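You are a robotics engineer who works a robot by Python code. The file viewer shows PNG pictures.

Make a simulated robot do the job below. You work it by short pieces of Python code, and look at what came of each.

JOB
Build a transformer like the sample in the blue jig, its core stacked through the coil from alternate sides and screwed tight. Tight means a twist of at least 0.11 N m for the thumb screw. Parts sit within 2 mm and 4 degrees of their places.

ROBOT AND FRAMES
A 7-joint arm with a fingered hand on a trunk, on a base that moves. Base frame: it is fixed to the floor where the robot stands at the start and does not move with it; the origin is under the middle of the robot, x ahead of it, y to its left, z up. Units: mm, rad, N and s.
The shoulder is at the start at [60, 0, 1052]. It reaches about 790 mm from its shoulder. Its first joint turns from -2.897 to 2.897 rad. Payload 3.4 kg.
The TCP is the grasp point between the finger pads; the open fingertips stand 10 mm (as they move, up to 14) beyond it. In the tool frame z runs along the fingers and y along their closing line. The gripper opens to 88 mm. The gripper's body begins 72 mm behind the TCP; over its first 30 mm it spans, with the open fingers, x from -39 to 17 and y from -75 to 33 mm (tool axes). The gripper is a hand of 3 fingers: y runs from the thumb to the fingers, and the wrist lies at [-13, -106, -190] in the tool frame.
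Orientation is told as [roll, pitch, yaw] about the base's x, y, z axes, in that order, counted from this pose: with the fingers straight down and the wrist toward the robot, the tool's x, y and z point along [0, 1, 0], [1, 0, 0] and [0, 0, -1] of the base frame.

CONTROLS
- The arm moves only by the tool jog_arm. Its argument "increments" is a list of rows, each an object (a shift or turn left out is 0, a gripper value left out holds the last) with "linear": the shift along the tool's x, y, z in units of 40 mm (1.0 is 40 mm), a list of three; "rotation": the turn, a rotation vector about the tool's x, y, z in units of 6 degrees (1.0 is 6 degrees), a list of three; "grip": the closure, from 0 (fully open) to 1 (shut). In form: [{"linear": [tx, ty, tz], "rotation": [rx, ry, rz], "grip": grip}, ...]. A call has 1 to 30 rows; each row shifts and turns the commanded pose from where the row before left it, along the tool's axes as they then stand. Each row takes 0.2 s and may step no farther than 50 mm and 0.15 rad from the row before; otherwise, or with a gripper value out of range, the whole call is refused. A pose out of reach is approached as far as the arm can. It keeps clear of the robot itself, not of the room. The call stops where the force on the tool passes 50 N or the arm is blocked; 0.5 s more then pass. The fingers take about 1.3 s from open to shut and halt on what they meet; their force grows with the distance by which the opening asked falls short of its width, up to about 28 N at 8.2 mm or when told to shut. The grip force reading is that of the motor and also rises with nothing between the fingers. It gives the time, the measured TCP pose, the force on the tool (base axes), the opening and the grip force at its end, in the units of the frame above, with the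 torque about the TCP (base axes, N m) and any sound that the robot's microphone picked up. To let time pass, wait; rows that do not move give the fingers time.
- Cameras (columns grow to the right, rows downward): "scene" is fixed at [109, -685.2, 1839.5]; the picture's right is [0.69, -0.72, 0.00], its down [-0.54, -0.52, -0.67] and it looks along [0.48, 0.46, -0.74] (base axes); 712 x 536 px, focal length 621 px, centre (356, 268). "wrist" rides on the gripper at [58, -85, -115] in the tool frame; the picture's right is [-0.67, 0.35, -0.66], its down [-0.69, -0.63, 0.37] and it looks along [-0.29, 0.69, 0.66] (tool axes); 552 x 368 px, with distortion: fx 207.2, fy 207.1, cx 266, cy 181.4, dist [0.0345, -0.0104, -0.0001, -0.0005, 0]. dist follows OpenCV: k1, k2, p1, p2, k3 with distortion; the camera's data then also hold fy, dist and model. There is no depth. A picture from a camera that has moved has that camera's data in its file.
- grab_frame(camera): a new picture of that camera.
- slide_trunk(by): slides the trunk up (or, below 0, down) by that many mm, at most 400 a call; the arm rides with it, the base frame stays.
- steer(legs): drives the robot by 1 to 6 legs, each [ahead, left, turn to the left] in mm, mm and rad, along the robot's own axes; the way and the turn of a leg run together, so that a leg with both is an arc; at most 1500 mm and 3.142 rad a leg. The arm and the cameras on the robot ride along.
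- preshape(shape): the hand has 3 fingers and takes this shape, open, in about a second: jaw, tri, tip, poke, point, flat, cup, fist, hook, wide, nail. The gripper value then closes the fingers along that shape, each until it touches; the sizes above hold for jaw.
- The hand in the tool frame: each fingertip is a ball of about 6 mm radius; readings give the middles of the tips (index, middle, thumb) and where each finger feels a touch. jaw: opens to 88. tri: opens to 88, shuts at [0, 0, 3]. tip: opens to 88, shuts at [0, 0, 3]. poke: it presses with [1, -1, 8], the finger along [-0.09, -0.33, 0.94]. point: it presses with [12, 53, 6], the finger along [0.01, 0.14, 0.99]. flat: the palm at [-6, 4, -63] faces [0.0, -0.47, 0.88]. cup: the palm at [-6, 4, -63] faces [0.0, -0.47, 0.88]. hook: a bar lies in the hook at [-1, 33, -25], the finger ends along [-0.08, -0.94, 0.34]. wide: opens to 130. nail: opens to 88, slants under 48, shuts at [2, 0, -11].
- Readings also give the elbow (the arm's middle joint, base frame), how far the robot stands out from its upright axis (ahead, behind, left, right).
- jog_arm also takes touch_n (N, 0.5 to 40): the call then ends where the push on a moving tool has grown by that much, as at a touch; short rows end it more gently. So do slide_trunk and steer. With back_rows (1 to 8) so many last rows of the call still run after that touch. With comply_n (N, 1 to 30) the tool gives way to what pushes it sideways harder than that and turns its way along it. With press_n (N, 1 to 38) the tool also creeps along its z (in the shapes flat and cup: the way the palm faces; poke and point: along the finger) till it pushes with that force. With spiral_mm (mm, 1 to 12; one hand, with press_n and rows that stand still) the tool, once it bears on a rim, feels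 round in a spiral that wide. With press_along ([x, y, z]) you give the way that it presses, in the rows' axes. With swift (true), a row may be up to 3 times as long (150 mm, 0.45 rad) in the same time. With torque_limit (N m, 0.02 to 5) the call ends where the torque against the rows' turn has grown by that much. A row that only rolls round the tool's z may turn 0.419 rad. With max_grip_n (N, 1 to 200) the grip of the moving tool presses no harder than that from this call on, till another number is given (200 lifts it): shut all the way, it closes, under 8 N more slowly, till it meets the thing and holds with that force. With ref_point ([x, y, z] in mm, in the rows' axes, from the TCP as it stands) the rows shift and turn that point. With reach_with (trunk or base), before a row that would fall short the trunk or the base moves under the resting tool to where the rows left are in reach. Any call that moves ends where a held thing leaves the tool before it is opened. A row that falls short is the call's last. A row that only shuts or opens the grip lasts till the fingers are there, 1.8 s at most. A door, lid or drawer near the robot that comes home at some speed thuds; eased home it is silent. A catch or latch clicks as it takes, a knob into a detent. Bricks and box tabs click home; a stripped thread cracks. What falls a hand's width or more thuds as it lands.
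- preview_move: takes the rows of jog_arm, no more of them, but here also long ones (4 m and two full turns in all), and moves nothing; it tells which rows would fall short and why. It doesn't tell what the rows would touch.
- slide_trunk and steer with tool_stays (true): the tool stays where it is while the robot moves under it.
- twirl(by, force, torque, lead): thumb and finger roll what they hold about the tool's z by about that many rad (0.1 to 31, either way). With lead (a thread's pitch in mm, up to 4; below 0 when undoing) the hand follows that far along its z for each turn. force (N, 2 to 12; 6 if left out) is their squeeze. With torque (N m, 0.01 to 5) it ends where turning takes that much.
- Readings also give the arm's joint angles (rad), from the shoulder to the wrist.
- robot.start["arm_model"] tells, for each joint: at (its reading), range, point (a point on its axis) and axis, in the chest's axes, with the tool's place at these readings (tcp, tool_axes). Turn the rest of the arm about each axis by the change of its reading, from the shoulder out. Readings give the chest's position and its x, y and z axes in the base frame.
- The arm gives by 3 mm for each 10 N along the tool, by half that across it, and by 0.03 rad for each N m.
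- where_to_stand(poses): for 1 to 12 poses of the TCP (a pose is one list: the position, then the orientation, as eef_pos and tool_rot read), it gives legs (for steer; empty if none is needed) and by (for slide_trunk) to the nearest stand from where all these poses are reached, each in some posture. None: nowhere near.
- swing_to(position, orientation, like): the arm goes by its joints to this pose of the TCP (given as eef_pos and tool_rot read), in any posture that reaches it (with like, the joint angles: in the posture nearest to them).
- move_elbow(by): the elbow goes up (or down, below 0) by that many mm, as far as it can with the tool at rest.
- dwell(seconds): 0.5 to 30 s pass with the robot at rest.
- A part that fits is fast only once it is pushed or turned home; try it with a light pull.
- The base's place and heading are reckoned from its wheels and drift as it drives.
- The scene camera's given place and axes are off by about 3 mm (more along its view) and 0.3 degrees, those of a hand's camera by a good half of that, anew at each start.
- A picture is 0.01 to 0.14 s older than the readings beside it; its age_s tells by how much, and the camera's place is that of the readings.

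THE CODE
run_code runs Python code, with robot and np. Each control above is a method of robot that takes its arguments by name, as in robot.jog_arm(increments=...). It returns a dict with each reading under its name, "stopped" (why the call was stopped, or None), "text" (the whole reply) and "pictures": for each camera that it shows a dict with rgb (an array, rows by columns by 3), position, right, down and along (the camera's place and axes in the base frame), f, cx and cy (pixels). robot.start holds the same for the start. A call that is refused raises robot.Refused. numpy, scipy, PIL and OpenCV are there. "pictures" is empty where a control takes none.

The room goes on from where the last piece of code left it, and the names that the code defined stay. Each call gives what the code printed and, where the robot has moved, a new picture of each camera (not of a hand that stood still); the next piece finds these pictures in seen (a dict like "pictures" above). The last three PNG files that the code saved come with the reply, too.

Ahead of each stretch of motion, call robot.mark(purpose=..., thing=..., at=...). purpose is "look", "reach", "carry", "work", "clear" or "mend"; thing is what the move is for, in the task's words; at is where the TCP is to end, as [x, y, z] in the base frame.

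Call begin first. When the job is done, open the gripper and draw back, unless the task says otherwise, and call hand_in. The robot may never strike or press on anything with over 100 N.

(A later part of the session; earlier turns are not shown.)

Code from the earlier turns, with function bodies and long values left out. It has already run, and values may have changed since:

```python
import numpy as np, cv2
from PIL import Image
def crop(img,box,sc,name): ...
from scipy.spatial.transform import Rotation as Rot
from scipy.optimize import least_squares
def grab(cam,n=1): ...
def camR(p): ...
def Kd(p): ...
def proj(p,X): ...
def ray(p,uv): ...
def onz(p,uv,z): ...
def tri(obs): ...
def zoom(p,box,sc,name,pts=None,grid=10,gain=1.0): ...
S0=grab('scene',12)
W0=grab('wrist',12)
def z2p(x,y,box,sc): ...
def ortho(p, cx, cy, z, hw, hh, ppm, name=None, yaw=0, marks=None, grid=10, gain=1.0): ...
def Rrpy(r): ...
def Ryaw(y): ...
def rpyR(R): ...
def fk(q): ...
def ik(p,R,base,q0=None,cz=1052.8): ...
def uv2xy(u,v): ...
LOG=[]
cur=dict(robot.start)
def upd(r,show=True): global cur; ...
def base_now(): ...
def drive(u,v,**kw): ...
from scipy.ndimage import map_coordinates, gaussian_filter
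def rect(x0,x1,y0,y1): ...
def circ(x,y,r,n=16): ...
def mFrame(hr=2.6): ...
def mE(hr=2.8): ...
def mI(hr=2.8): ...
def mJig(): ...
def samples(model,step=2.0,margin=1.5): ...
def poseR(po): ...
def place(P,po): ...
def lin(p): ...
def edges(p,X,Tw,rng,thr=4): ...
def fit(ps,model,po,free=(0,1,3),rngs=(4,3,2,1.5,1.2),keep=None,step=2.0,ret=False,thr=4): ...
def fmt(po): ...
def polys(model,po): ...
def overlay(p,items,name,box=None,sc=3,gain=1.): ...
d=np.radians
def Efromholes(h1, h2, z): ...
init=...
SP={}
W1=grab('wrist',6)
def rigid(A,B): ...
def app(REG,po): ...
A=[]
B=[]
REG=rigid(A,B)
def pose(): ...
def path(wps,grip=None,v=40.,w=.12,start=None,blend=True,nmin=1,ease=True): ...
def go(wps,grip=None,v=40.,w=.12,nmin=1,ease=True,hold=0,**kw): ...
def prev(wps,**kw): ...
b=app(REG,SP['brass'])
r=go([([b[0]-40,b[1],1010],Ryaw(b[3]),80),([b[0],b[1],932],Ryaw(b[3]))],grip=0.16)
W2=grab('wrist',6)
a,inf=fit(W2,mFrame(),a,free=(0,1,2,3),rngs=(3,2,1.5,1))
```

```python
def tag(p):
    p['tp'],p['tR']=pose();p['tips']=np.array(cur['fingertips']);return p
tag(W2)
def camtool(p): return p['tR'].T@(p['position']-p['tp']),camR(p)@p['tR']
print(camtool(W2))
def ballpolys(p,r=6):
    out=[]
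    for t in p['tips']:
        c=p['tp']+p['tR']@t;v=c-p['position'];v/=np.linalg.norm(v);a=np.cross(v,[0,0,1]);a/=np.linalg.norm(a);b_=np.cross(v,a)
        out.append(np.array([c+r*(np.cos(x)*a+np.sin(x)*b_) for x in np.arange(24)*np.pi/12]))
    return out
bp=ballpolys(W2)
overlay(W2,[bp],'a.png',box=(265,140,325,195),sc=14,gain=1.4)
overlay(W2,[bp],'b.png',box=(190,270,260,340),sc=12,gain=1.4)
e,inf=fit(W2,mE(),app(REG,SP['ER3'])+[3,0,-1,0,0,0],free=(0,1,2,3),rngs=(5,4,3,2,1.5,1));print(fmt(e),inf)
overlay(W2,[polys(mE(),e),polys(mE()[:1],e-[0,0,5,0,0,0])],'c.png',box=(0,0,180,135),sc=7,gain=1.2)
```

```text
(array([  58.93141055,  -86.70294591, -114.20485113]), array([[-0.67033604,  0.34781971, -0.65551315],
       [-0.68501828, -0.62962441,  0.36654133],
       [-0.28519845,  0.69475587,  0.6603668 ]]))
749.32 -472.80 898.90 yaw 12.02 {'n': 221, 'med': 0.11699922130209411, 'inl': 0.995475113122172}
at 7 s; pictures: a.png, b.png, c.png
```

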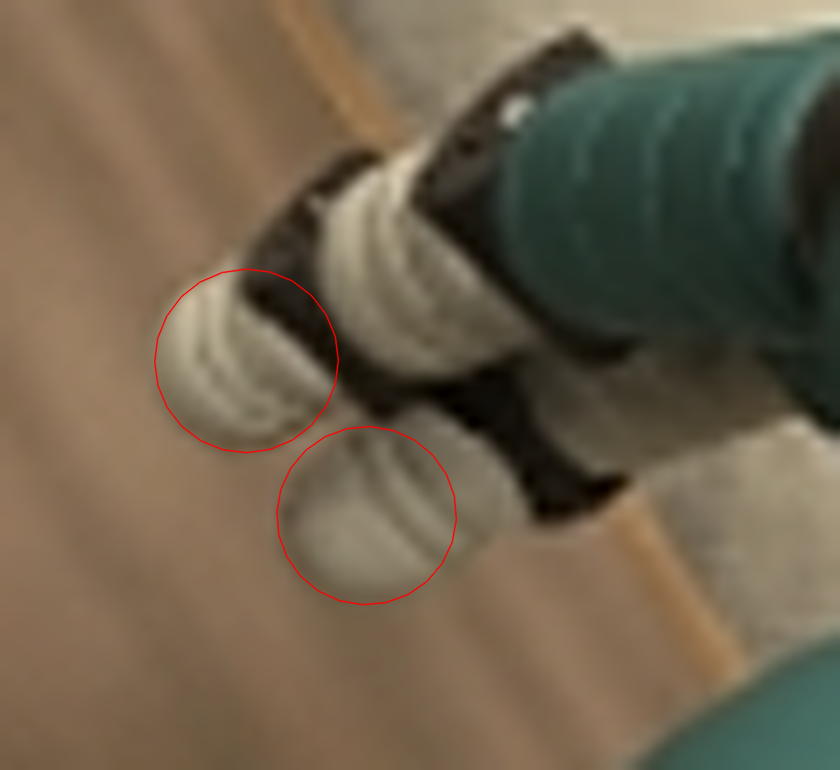

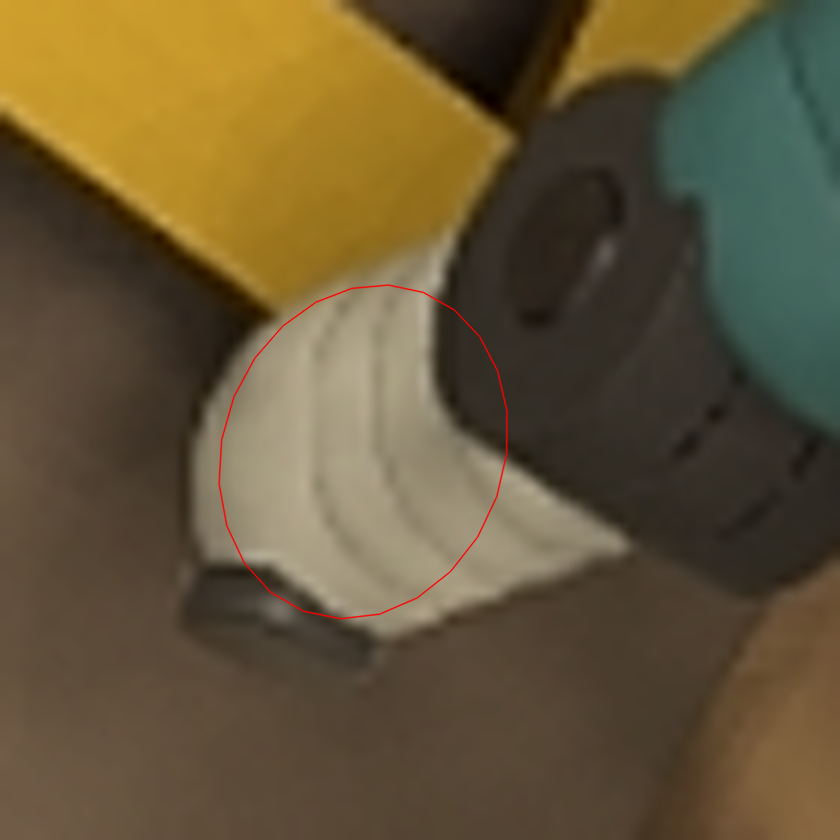

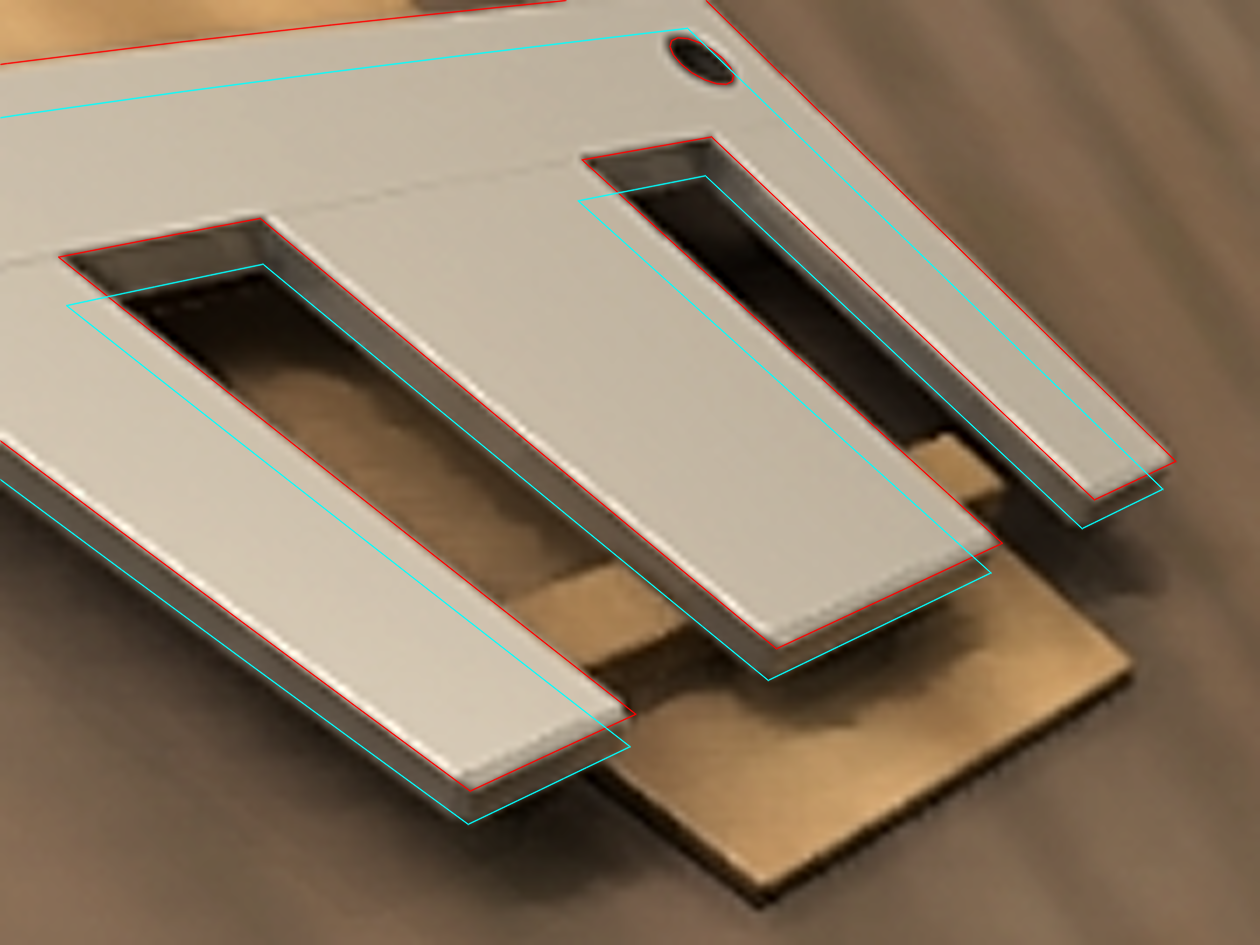

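```python
BR=a.copy();Rb=Ryaw(BR[3]);g=np.array([BR[0],BR[1],0])+Rb[:,0]*1.0
r=go([(g+[0,0,897],Rb)],grip=0.22,v=15);print(r['fingertips'])
r=go([(g+[0,0,887],Rb)],v=.8,ease=False,touch_n=2.5);print(r['text'])
W3=tag(grab('wrist',6))
a,inf=fit(W3,mFrame(3),BR,free=(0,1,2,3),rngs=(4,3,2,1.5,1));print(fmt(a),inf)
overlay(W3,[polys(mFrame(3),a),ballpolys(W3)],'a.png',gain=1.3)
```

```text
t 8.5 stop None p [739.0, -633.8, 896.9] rot [-0.002, -0.001, 0.146] F [-0.3, 1.1, -0.4] T [0.0, 0.02, 0.0] w 99.7 ff 0.2
   err [-2.09 -1.36 -0.1 ] [-0.11 -0.07  0.15] rows 4 q [0.44, 1.101, -0.079, 0.754, 0.653, 0.88, -1.059]
[[5.0, 55.6, -1.8], [-9.1, 56.7, 0.6], [-0.1, -56.5, -2.3]]
t 11.8 stop stopped in row 13: the force on the tool changed by as much as was asked; the commanded pose now lies on the row's line, as far along as the tool got p [742.1, -631.2, 888.3] rot [0.003, 0.001, 0.138] F [0.2, 0.1, -0.4] T [-0.01, 0.04, -0.04] w 102.6 ff 0.0
   err [1.01 1.24 1.3 ] [ 0.16  0.08 -0.3 ] rows 13 q [0.436, 1.122, -0.077, 0.745, 0.651, 0.869, -1.052]
time_s: 11.8
eef_pos: [742.1, -631.2, 888.3]
tool_rot: [0.003, 0.001, 0.138]
ft_force: [0.2, 0.1, -0.4]
wrist_torque: [-0.01, 0.04, -0.04]
gripper_width: 102.6
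finger_force: 0.0
shape: wide
fingertips: [[5.0, 55.6, -1.8], [-9.0, 57.1, -1.3], [-0.1, -56.5, -2.3]]
joint angles: [0.436, 1.122, -0.077, 0.745, 0.651, 0.869, -1.052]
elbow: [388.0, -481.6, 1134.1]
joints allow a turn about the tool's z of: [1.571, -0.175]
trunk travel left (down, up): [-525.0, 65.0]
robot x, y, heading: [121.3, -335.0, -0.141]
stands out: [726.0, 261.0, 266.0, 305.0]
chest position: [120.2, -335.8, 1053.0]
chest axes: [[0.9908, -0.1351, -0.0001], [0.1351, 0.9908, 0.0], [0.0001, 0.0, 1.0]]
stopped in row 13: the force on the tool changed by as much as was asked; the commanded pose now lies on the row's line, as far along as the tool got
741.46 -634.55 892.91 yaw 8.24 {'n': 250, 'med': 0.13958403638444755, 'inl': 0.836}
at 12 s; pictures: scene, wrist, a.png
```

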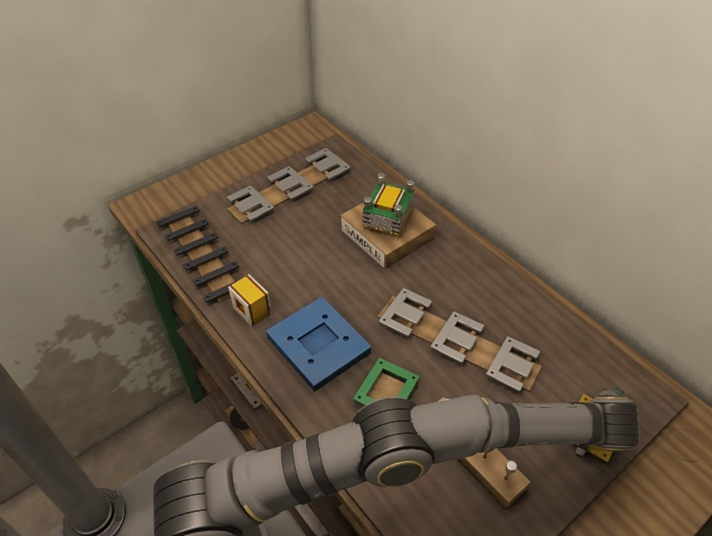

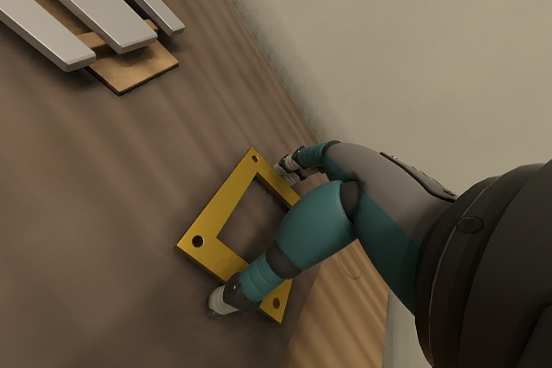

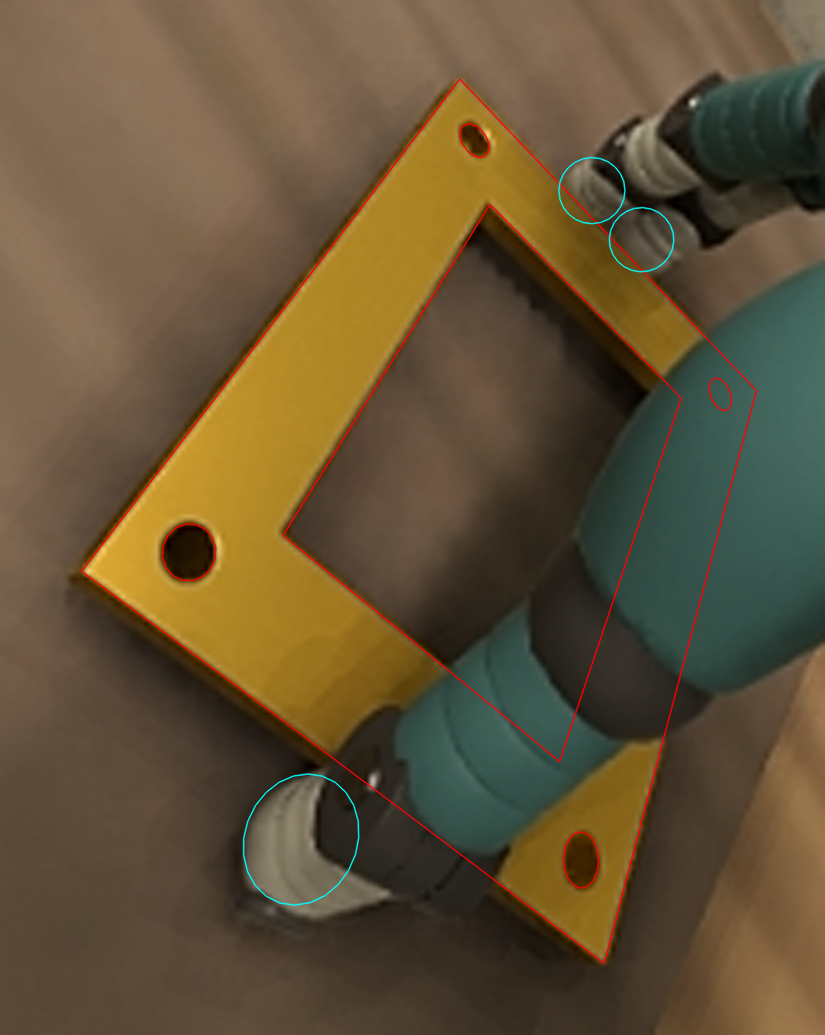

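```python
print(camtool(W3)[0],camtool(W2)[0],np.degrees(Rot.from_matrix(camtool(W3)[1]@camtool(W2)[1].T).as_rotvec()))
CMD=list(pose())
def integ(p,R,rows):
    out=[]
    for r_ in rows:
        p=p+R@np.array(r_.get('linear',[0,0,0]))*40;R=R@Rot.from_rotvec(np.array(r_.get('rotation',[0,0,0]))*np.radians(6)).as_matrix();out.append((p,R))
    return out
def jog(rows,**kw):
    global CMD
    tr=[tuple(CMD)]+integ(CMD[0],CMD[1],rows)
    r=upd(robot.jog_arm(increments=rows,**kw));p,R=pose()
    if r['stopped'] or 'press_n' in kw or 'comply_n' in kw:
        best=None
        for (a,Ra),(b_,Rb_) in zip(tr[:-1],tr[1:]):
            dd=b_-a;t=np.clip((p-a)@dd/max(dd@dd,1e-9),0,1);q=a+t*dd;e=np.linalg.norm(p-q)
            if best is None or e<best[0]: best=(e,q,Ra if t<.5 else Rb_)
        CMD=[best[1],best[2]] if best[0]<3 and 'press_n' not in kw and 'comply_n' not in kw else [p,R]
    else: CMD=list(tr[-1])
    print('   meas-cmd',(p-CMD[0]).round(2),np.degrees(Rot.from_matrix(R@CMD[1].T).as_rotvec()).round(2),'rows',len(rows),'q',r['joint angles'])
    return r
def go(wps,grip=None,v=40.,w=.12,nmin=1,ease=True,hold=0,pre=[],post=[],**kw):
    st=integ(CMD[0],CMD[1],pre)[-1] if pre else tuple(CMD)
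    return jog(pre+path(wps,grip,v,w,start=st,nmin=nmin,ease=ease)+post+[{}]*hold,**kw)
def prev(wps,**kw):
    r=robot.preview_move(increments=path(wps,start=tuple(CMD),**kw));print(r['text'])
def intool(p,po):
    c=p['tR'].T@(np.array(po[:3])-p['tp']);Rr=p['tR'].T@poseR(po);return c,Rr
c,Rr=intool(W3,a);print(c,Rr.round(3))
r=go([(CMD[0]+CMD[1]@[c[0]+1,c[1],-3.0],Ryaw(d(8.2)))],post=[{'grip':1.0}],max_grip_n=14);print(r['text'])
W4=tag(grab('wrist',6))
a,inf=fit(W4,mFrame(3),a,free=(0,1,2,3),rngs=(4,3,2,1.5,1));print(fmt(a),inf,intool(W4,a)[0])
overlay(W4,[polys(mFrame(3),a),ballpolys(W4)],'a.png',gain=1.3)
```

```text
[  57.76560015  -86.43690431 -114.94084136] [  58.93141055  -86.70294591 -114.20485113] [-0.06068946  0.05548685  0.03151703]
[-3.21731081 -1.09510528 -4.61474183] [[ 0.006  1.     0.003]
 [ 1.    -0.006 -0.001]
 [-0.001  0.003 -1.   ]]
t 12.9 stop None p [739.7, -633.7, 891.8] rot [0.004, -0.001, 0.146] F [0.6, 0.6, 3.3] T [0.05, -0.04, 0.01] w 92.3 ff 14.1
   meas-cmd [-1.62 -0.14  0.51] [ 0.24 -0.02  0.17] rows 2 q [0.445, 1.127, -0.075, 0.724, 0.649, 0.888, -1.058]
time_s: 12.9
eef_pos: [739.7, -633.7, 891.8]
tool_rot: [0.004, -0.001, 0.146]
ft_force: [0.6, 0.6, 3.3]
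wrist_torque: [0.05, -0.04, 0.01]
gripper_width: 92.3
finger_force: 14.1
shape: wide
fingertips: [[5.1, 53.6, 0.9], [-8.3, 52.1, 2.2], [-0.2, -51.9, 0.0]]
touch: [[4.7, 49.1, -1.7], [-9.1, 49.9, 2.3], [-0.3, -47.2, -2.1]]
joint angles: [0.445, 1.127, -0.075, 0.724, 0.649, 0.888, -1.058]
elbow: [388.4, -482.2, 1132.9]
joints allow a turn about the tool's z of: [1.571, -0.175]
trunk travel left (down, up): [-525.0, 65.0]
robot x, y, heading: [121.3, -335.0, -0.141]
stands out: [722.0, 261.0, 266.0, 309.0]
chest position: [120.1, -335.7, 1053.1]
chest axes: [[0.9908, -0.1351, 0.0001], [0.1351, 0.9908, -0.0001], [-0.0001, 0.0001, 1.0]]
742.27 -634.25 892.89 yaw 8.27 {'n': 254, 'med': 0.14932397935204383, 'inl': 0.7952755905511811} [-0.91353391  2.46879185 -1.08667048]
at 13 s; pictures: scene, wrist, a.png
```

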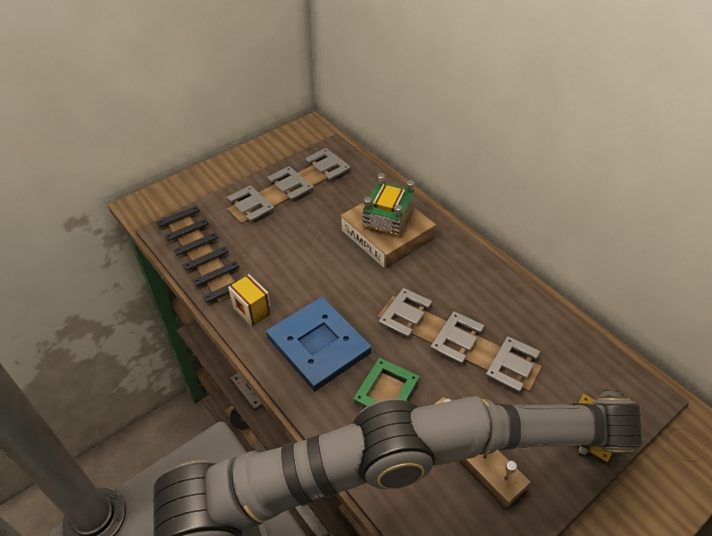

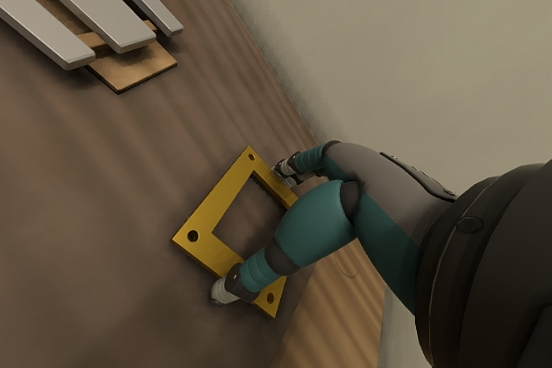

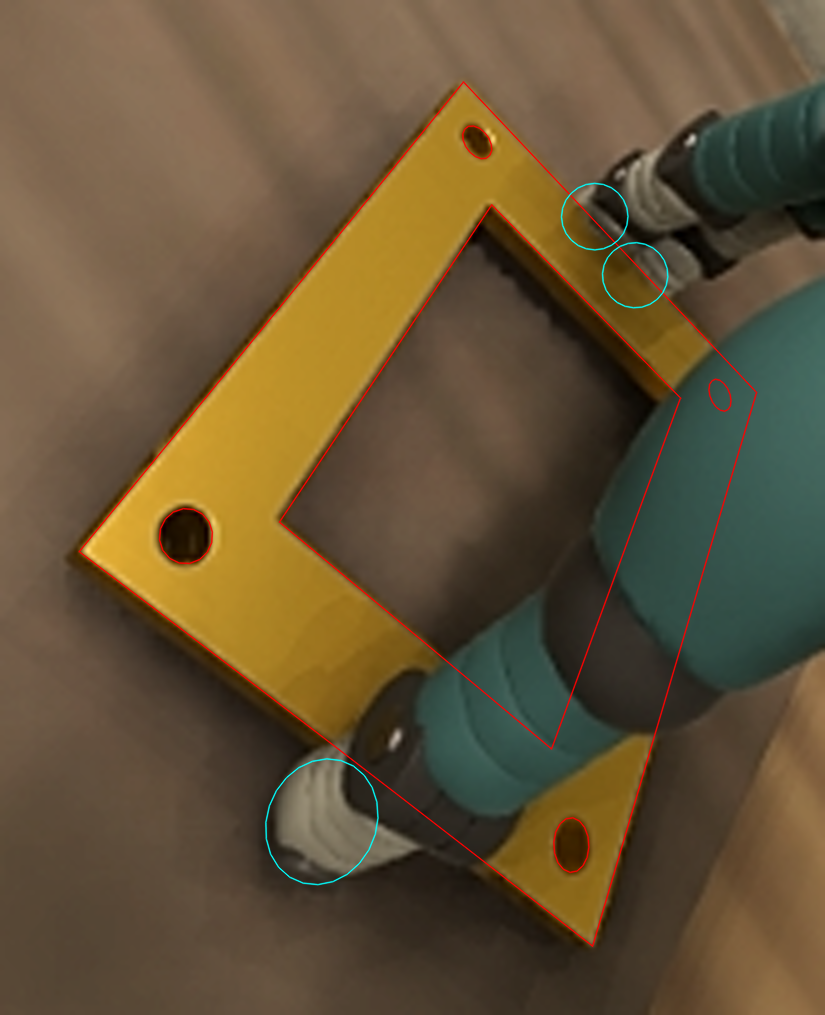

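```python
print(W0['position'],W1['position'])
recs=[(W0,LOG[0] if False else robot.start),(W1,LOG[1]),(W2,LOG[2]),(W3,LOG[4]),(W4,LOG[5])]
for p,l in recs:
    tp=np.array(l['eef_pos']);tR=Rrpy(l['tool_rot'])
    a_,b_,e_=fk(np.array(l['joint angles']));C=np.array(l['chest axes']).T;fp=C@a_+l['chest position'];fR=C@b_
    print((tR.T@(p['position']-tp)).round(2),(fR.T@(p['position']-fp)).round(2),(fp-tp).round(2),np.degrees(Rot.from_matrix((camR(p)@tR)@(camR(W0)@Rrpy(robot.start['tool_rot'])).T).as_rotvec()).round(2),np.degrees(Rot.from_matrix((camR(p)@fR)@(camR(W0)@Rrpy(robot.start['tool_rot'])).T).as_rotvec()).round(2))
for p in (W2,W3):
    e,inf=fit(p,mE(3),e,free=(0,1,2,3),rngs=(3,2,1.5,1));print(fmt(e),inf)
e,inf=fit(W4,mE(3),e,free=(0,1,2,3),rngs=(3,2,1.5,1));print(fmt(e),inf)
for p in (W3,W4,W2):
    e2,inf=fit(p,mE(3),e,free=(0,1),rngs=(2,1.5,1));print(fmt(e2),inf)
```

```text
[ 143.  -193.5 1254.8] [ 236.2 -547.4 1253.1]
[  58.5   -86.86 -117.46] [  59.67  -86.92 -117.94] [ 0.09 -0.88 -0.61] [-0.  0. -0.] [ 0.06 -0.09  0.05]
[  57.44  -86.38 -113.77] [  58.61  -86.79 -115.59] [ 0.54 -1.15 -1.65] [ 0.01 -0.01  0.03] [ 0.12  0.03 -0.03]
[  58.93  -86.7  -114.2 ] [  59.97  -85.47 -115.94] [-1.14 -1.21 -1.79] [ 0.09 -0.08 -0.02] [ 0.07 -0.08  0.08]
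[  57.77  -86.44 -114.94] [  58.05  -85.92 -116.56] [-0.51 -0.33 -1.65] [ 0.03 -0.02  0.01] [ 0.03 -0.04 -0.02]
[  57.57  -84.48 -114.66] [  58.66  -84.98 -115.86] [ 0.72 -1.21 -1.07] [ 0.11 -0.03  0.17] [0.08 0.03 0.02]
749.30 -472.80 898.93 yaw 12.04 {'n': 221, 'med': 0.10523744253134487, 'inl': 1.0}
749.40 -474.23 900.40 yaw 12.04 {'n': 102, 'med': 0.08343429264015188, 'inl': 1.0}
750.17 -473.87 900.13 yaw 12.07 {'n': 106, 'med': 0.07518983199610424, 'inl': 0.9905660377358491}
749.60 -474.01 900.13 yaw 12.07 {'n': 102, 'med': 0.10584362931637745, 'inl': 1.0}
750.17 -473.87 900.13 yaw 12.07 {'n': 106, 'med': 0.07447378747975462, 'inl': 0.9905660377358491}
748.59 -473.60 900.13 yaw 12.07 {'n': 219, 'med': 0.27515100123815683, 'inl': 0.771689497716895}
at 13 s; pictures: none, as the robot has not moved
```

```python
CTs=[camtool(p) for p in (W2,W3,W4)]+[(Rrpy(l['tool_rot']).T@(p['position']-l['eef_pos']),camR(p)@Rrpy(l['tool_rot'])) for p,l in recs[:2]]
def CT(): return np.mean([c[0] for c in CTs],0),Rot.from_matrix([c[1] for c in CTs]).mean().as_matrix()
PICS=[]
def look(n=6):
    """wrist picture, posed by the commanded position and the measured orientation with the mean mount"""
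    p=tag(grab('wrist',n));p['raw']=(p['position'].copy(),camR(p));p['meas']=(p['tp'].copy(),p['tR'].copy())
    if not PICS or np.abs(PICS[-1]['raw'][0]-p['position']).max()>1e-6: CTs.append(camtool(p))
    t,Rc=CT();Rm=Rot.from_matrix([p['tR'],camR(p).T@Rc]).mean().as_matrix()
    p['est']=(p['tp']+p['position']-Rm@t)/2
    p['tp']=CMD[0].copy();p['tR']=Rm;p['position']=p['tp']+Rm@t;M=Rc@Rm.T;p['right'],p['down'],p['along']=M
    p['cR']=CMD[1].copy();PICS.append(p);return p
JIG=np.array([539.8,-178.8,904,d(-7.13),0,0])
robot.mark(purpose='carry',thing='brass frame',at=[540,-179,910])
p0=CMD[0];Rj=Ryaw(JIG[3])
r=go([(p0+[0,0,12],CMD[1])],v=8);print(r.get('touch'))
r=go([([p0[0]-10,p0[1]+10,995],CMD[1],50),([JIG[0]+20,JIG[1]-45,995],Rj,50),([JIG[0]-2,JIG[1],935],Rj)],hold=2);print(r.get('touch'))
W=look();zoom(W,(100,100,380,368),4,'a.png',gain=1.2)
```

```text
t 14.6 stop stopped in row 4: the held thing left the tool; the commanded pose is now the measured one p [740.5, -634.1, 903.4] rot [0.004, -0.001, 0.146] F [-0.8, -0.1, 0.0] T [0.01, -0.03, -0.04] w 30.5 ff 14.2
   meas-cmd [-0.82 -0.54  0.11] [ 0.24 -0.02  0.17] rows 4 q [0.445, 1.114, -0.08, 0.709, 0.642, 0.916, -1.038]
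None
t 19.4 stop None p [535.7, -179.3, 936.7] rot [0.003, 0.001, -0.12] F [-0.1, -0.2, 0.1] T [-0.01, 0.0, 0.01] w 0.0 ff 14.2
   meas-cmd [-2.1 -0.5  1.7] [0.18 0.04 0.25] rows 19 q [-0.414, 0.044, 0.302, 2.274, -0.97, 0.501, 1.496]
None
at 20 s; pictures: scene, wrist, a.png
```

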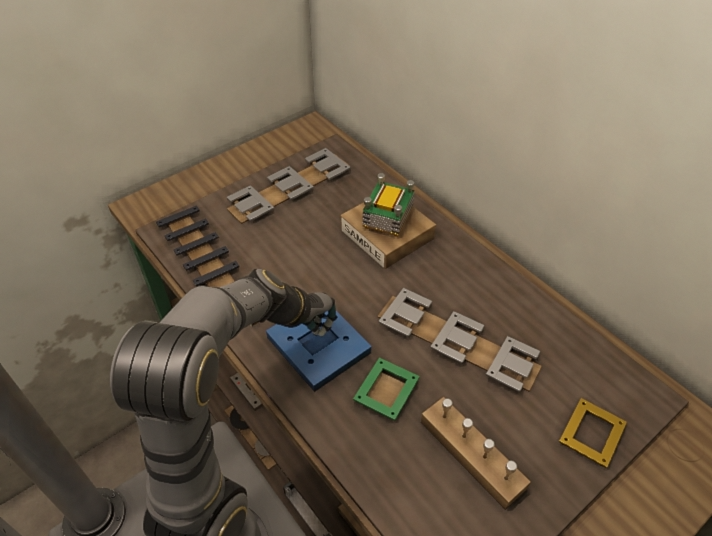

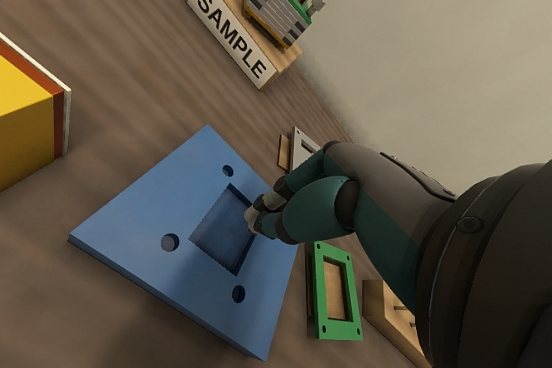

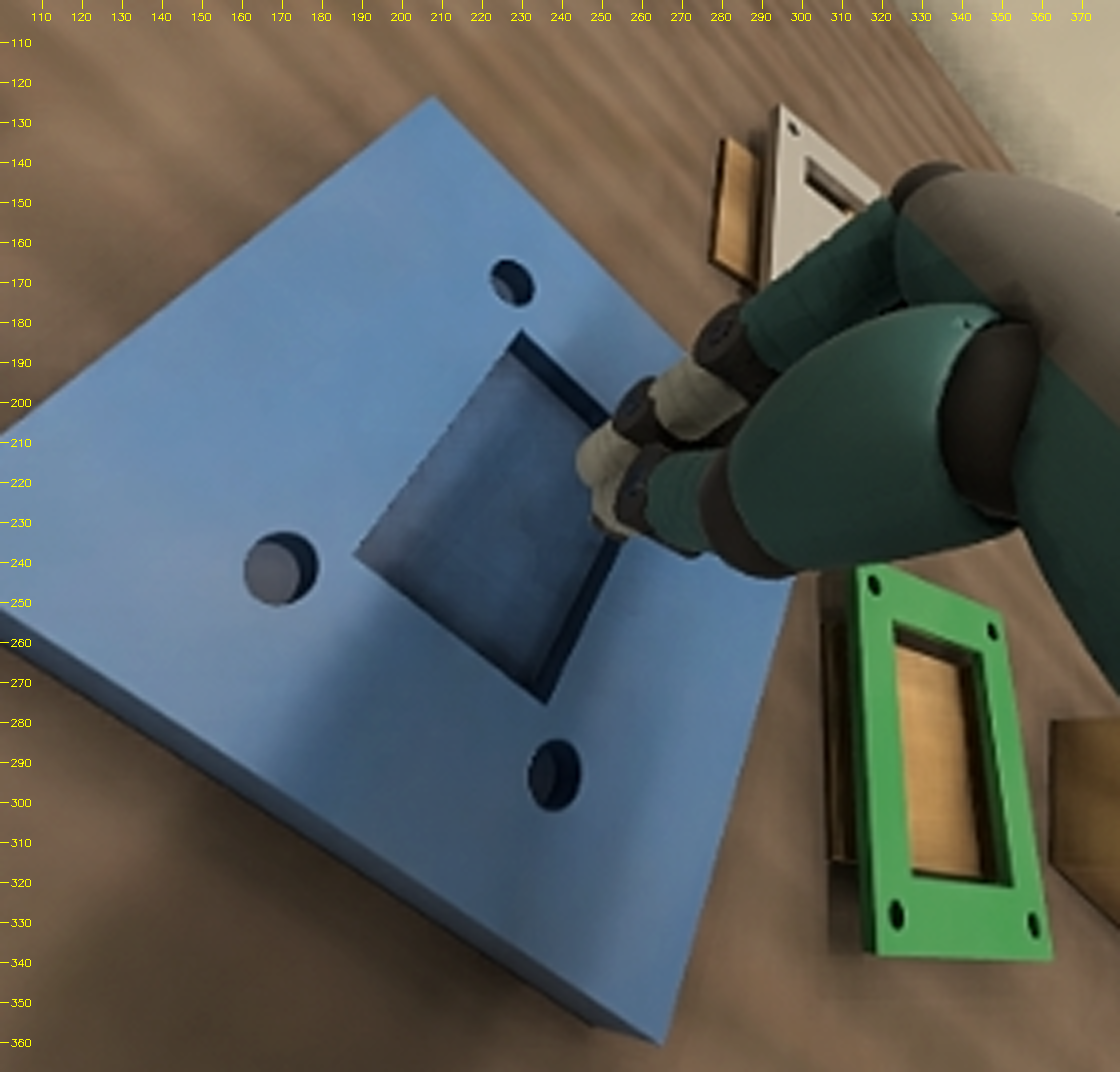

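```python
def toolcam(p):
    t,Rc=CT();q=dict(p);q['position']=t;q['right'],q['down'],q['along']=Rc;return q
def sideview(p,x0,name,yr=(-90,90),zr=(-100,20),ppm=5,gain=1.5):
    q=toolcam(p);ys=np.arange(yr[0],yr[1],1/ppm);zs=np.arange(zr[0],zr[1],1/ppm);Y,Z=np.meshgrid(ys,zs)
    uv=proj(q,np.c_[np.full(Y.size,x0),Y.ravel(),Z.ravel()]).reshape(*Y.shape,2).astype(np.float32)
    im=np.clip(cv2.remap(p['rgb'],uv[...,0],uv[...,1],cv2.INTER_CUBIC)*float(gain),0,255).astype(np.uint8)
    for t in p['tips']: cv2.circle(im,(int((t[1]-yr[0])*ppm),int((t[2]-zr[0])*ppm)),6*ppm,(255,0,0),1)
    for y in range(yr[0],yr[1],10): cv2.putText(im,str(y),(int((y-yr[0])*ppm)-8,12),0,.35,(255,255,0),1)
    for z in range(zr[0],zr[1],10): cv2.putText(im,str(z),(2,int((z-zr[0])*ppm)+4),0,.35,(255,255,0),1)
    Image.fromarray(im).save(name)
sideview(W4,0,'a.png',ppm=6);sideview(W3,0,'b.png',ppm=6)
WJ=W
j,inf=fit(W,mJig(),JIG,free=(0,1,2,3),rngs=(6,4,3,2,1.5,1));print(fmt(j),inf)
overlay(W,[polys(mJig(),j)],'c.png')
S1=grab('scene',8);bb,inf=fit(S1,mFrame(3),SP['brass']+[-7,-3,0,0,0,0],rngs=(4,3,2,1.5,1));print(fmt(bb),inf,fmt(SP['brass']))
```

```text
540.89 -177.22 902.30 yaw -6.93 {'n': 400, 'med': 0.08600321765266283, 'inl': 0.785}
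731.93 -630.78 893.00 yaw 9.44 {'n': 352, 'med': 0.14178982589555203, 'inl': 0.9914772727272727} 741.27 -628.24 893.00 yaw 8.09
at 22 s; pictures: a.png, b.png, c.png
```

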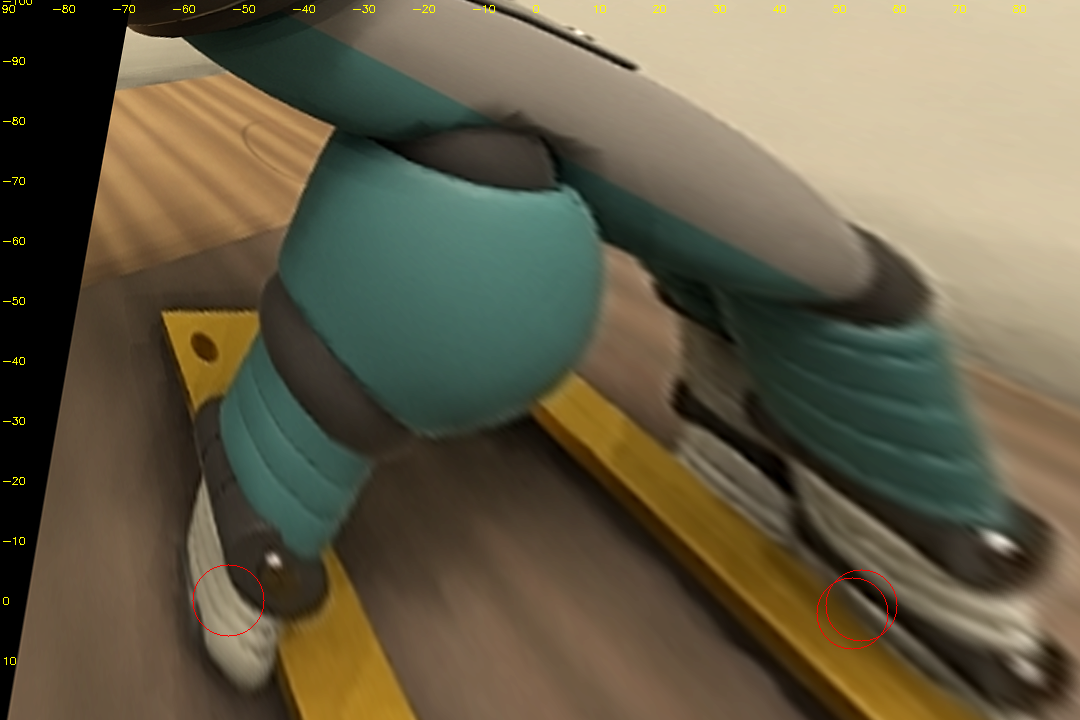

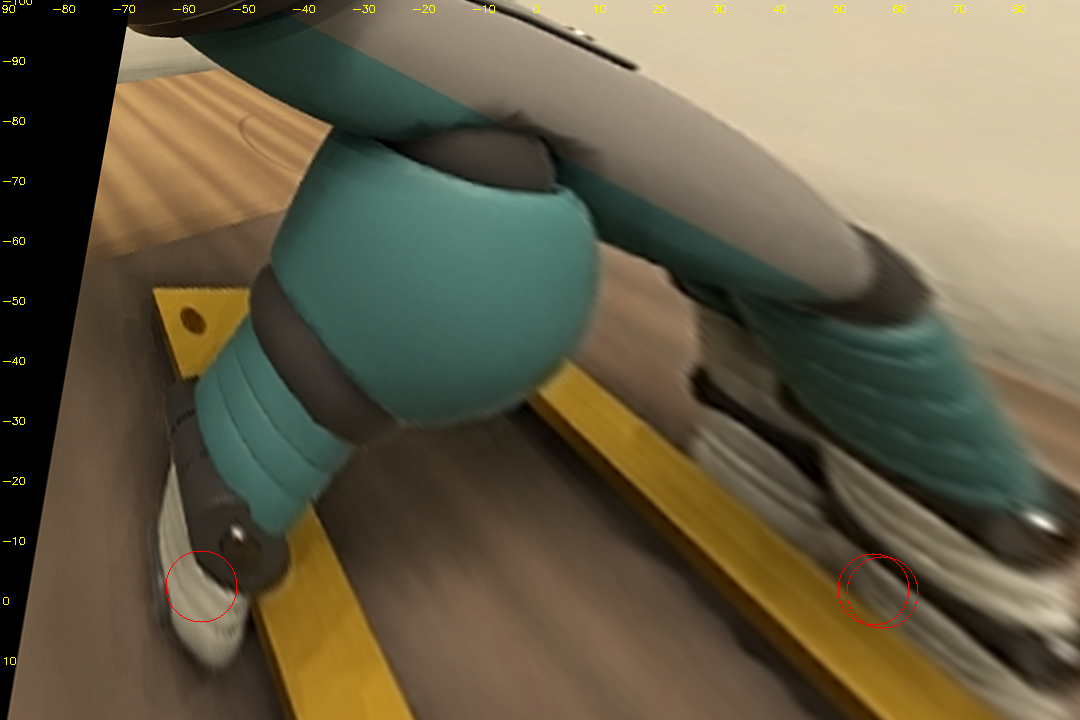

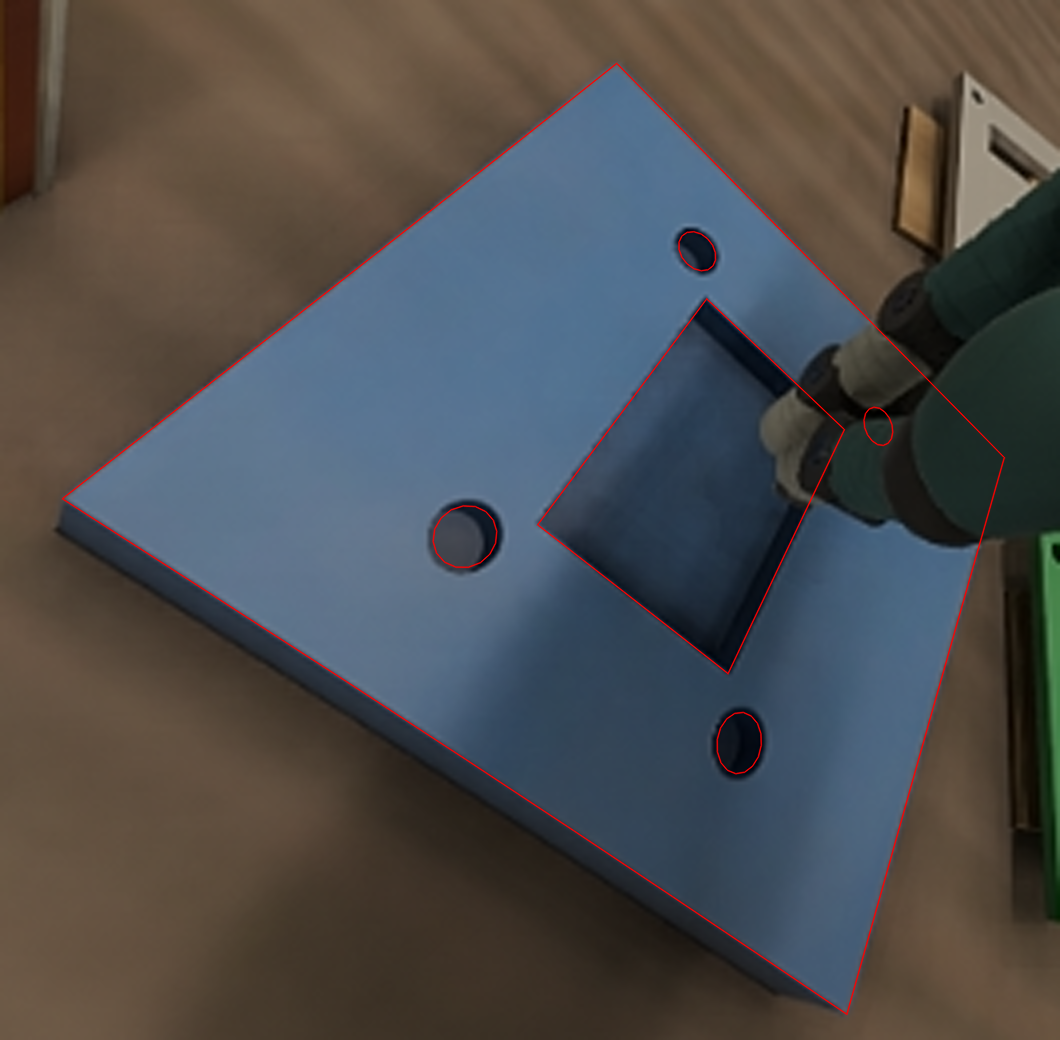

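```python
zoom(WJ,(215,0,335,70),9,'a.png',gain=1.5)
JIG=j.copy()
def edgeoff(p,po,a,b,dz=0,rng=3,n=20):
    """offset (mm, outward normal = right of a->b) of the image edge from the model line at height dz"""
    P=np.c_[np.linspace(a,b,n),np.full(n,dz)];t=np.r_[(np.array(b)-a)/np.linalg.norm(np.array(b)-a),0];nn=np.array([t[1],-t[0],0])
    X=place(P,po);e,nv,ok,w=edges(p,X,np.tile(poseR(po)@t,(n,1)),rng)
    r0=((e-proj(p,X))*nv).sum(1);gn=((proj(p,place(P+nn*.1,po))-proj(p,X))*nv).sum(1)*10;gz=((proj(p,place(P+[0,0,.1],po))-proj(p,X))*nv).sum(1)*10
    return np.round(np.median((r0/gn)[ok]),2),np.round(np.median((r0/gz)[ok]),2)
for nm,a_,b_,dz in [('near out',(-65,60),(-65,-60),0),('near bottom',(-65,60),(-65,-60),-18),('left out',(55,75),(-55,75),0),('far out',(65,10),(65,65),0),('right out',(-55,-75),(0,-75),0),
  ('pocket near',(-31.5,20),(-31.5,-20),0),('pocket far',(31.5,0),(31.5,20),0),('pocket left',(28,23.5),(-28,23.5),0),('pocket right',(-28,-23.5),(-5,-23.5),0),('pocket far floor',(31.5,0),(31.5,18),-8)]:
    print(nm,edgeoff(WJ,JIG,a_,b_,dz))
overlay(WJ,[polys([circ(-40,32,5.5),circ(-40,-32,5.5),circ(40,32,5.5),rect(-31.5,31.5,-23.5,23.5)],JIG),polys([circ(-40,32,5.5),circ(-40,-32,5.5),circ(40,32,5.5),rect(-31.5,31.5,-23.5,23.5)],JIG-[0,0,8,0,0,0])],'b.png',gain=1.5)
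zoom(W3,(160,135,300,335),5,'c.png',gain=2.2)
```

```text
near out (np.float64(0.01), np.float64(-0.04))
near bottom (np.float64(0.21), np.float64(-1.45))
left out (np.float64(0.0), np.float64(0.0))
far out (np.float64(-0.02), np.float64(-0.02))
right out (np.float64(0.05), np.float64(0.06))
pocket near (np.float64(-0.01), np.float64(0.03))
pocket far (np.float64(-0.09), np.float64(-0.11))
pocket left (np.float64(0.52), np.float64(-2.39))
pocket right (np.float64(0.43), np.float64(0.81))
pocket far floor (np.float64(-0.92), np.float64(-1.19))
at 22 s; pictures: a.png, b.png, c.png
```

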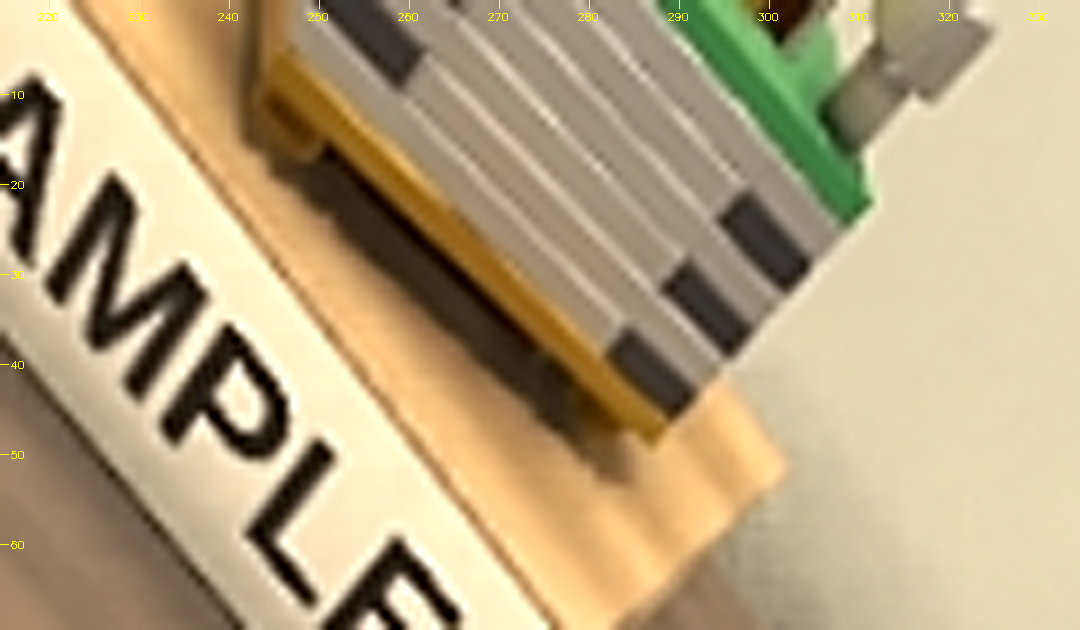

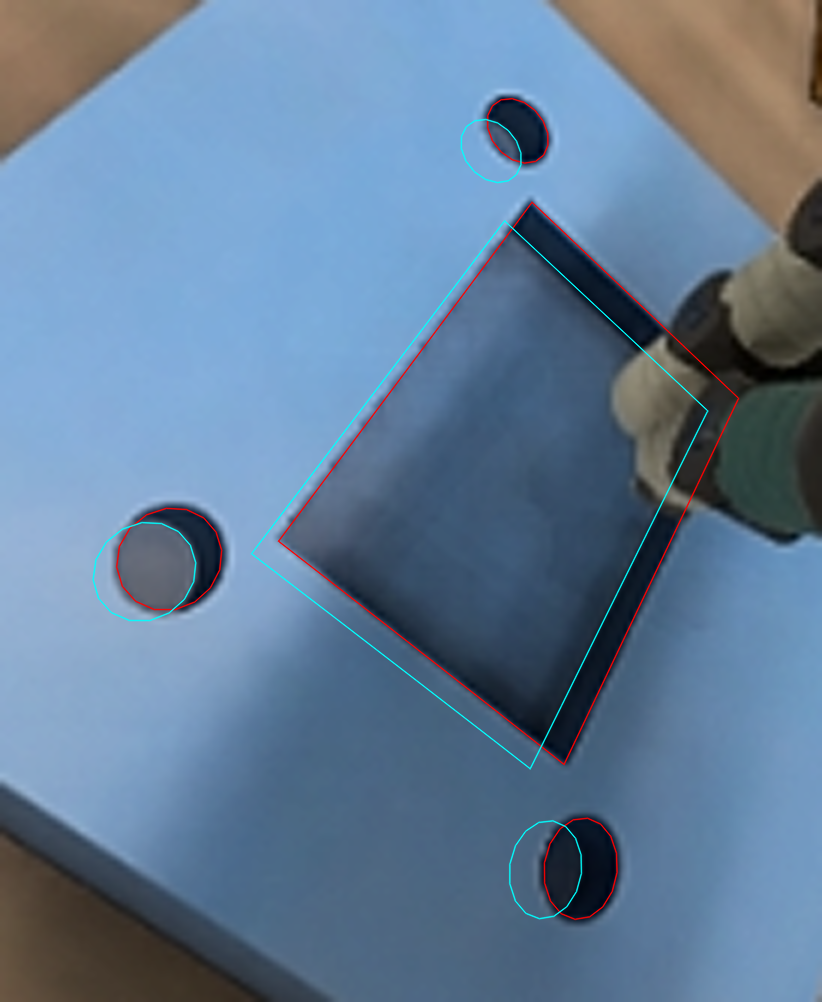

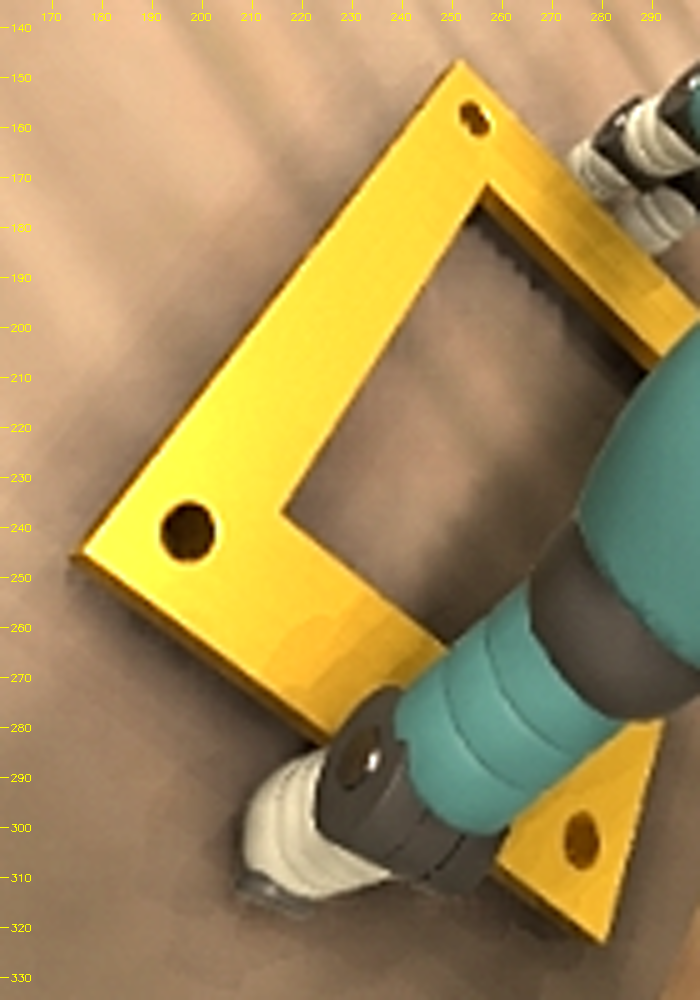

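```python
def mJig(): return [rect(-65,65,-75,75),rect(-31.5,31.5,-24,24)]+[circ(a,b,5.65) for a in(-40,40) for b in(-32,32)]
JIG,inf=fit(WJ,mJig(),JIG,free=(0,1,2,3),rngs=(2,1.5,1));print(fmt(JIG),inf)
_jog=jog
class Halt(Exception): pass
def jog(rows,**kw):
    r=_jog(rows,**kw)
    if r['stopped'] and not(('touch_n' in kw or 'torque_limit' in kw) and 'left the tool' not in r['stopped']): raise Halt(r['stopped'])
    return r
def gj(w): return float(np.clip(1-w/88.,0,1))
robot.mark(purpose='mend',thing='brass frame',at=[693,-643,893])
upd(robot.preshape(shape='jaw'))
BR=np.array([732.1,-636.5,892,d(9.5),0,0]);Rb=Ryaw(BR[3]);g=place([[-40,1]],BR)[0]
p0=CMD[0]
r=go([([p0[0]+25,p0[1]-35,995],CMD[1],50),([g[0]-10,g[1]+30,995],Rb,50),([g[0],g[1],918],Rb)],grip=gj(30));print(r['fingertips'])
W=look()
a,inf=fit(W,mFrame(3),BR,free=(0,1,2,3),rngs=(5,4,3,2,1.5,1));print(fmt(a),inf,intool(W,a)[0])
overlay(W,[polys(mFrame(3),a),ballpolys(W)],'a.png',gain=1.3)
```

```text
540.89 -177.22 902.29 yaw -6.93 {'n': 410, 'med': 0.0688100237980811, 'inl': 0.9341463414634147}
t 22.8 stop None p [536.1, -179.3, 936.7] rot [0.003, 0.001, -0.12] F [0.4, 0.0, 0.2] T [-0.02, 0.01, 0.01] w 82.0 ff 0.1
t 26.6 stop None p [691.3, -644.9, 919.3] rot [0.005, -0.002, 0.168] F [0.5, -0.3, 0.8] T [0.03, 0.0, -0.01] w 32.0 ff 0.0
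   meas-cmd [-1.18 -2.78  1.3 ] [ 0.3  -0.07  0.13] rows 16 q [0.456, 0.899, -0.166, 1.047, 0.803, 0.894, -1.257]
[[5.6, 20.8, 3.3], [-8.1, 21.8, 2.5], [-0.7, -22.4, 2.4]]
733.12 -634.65 890.98 yaw 9.67 {'n': 288, 'med': 0.18406913888530443, 'inl': 0.7916666666666666} [ 0.43978026 41.2826778  27.07652664]
at 27 s; pictures: scene, wrist, a.png
```

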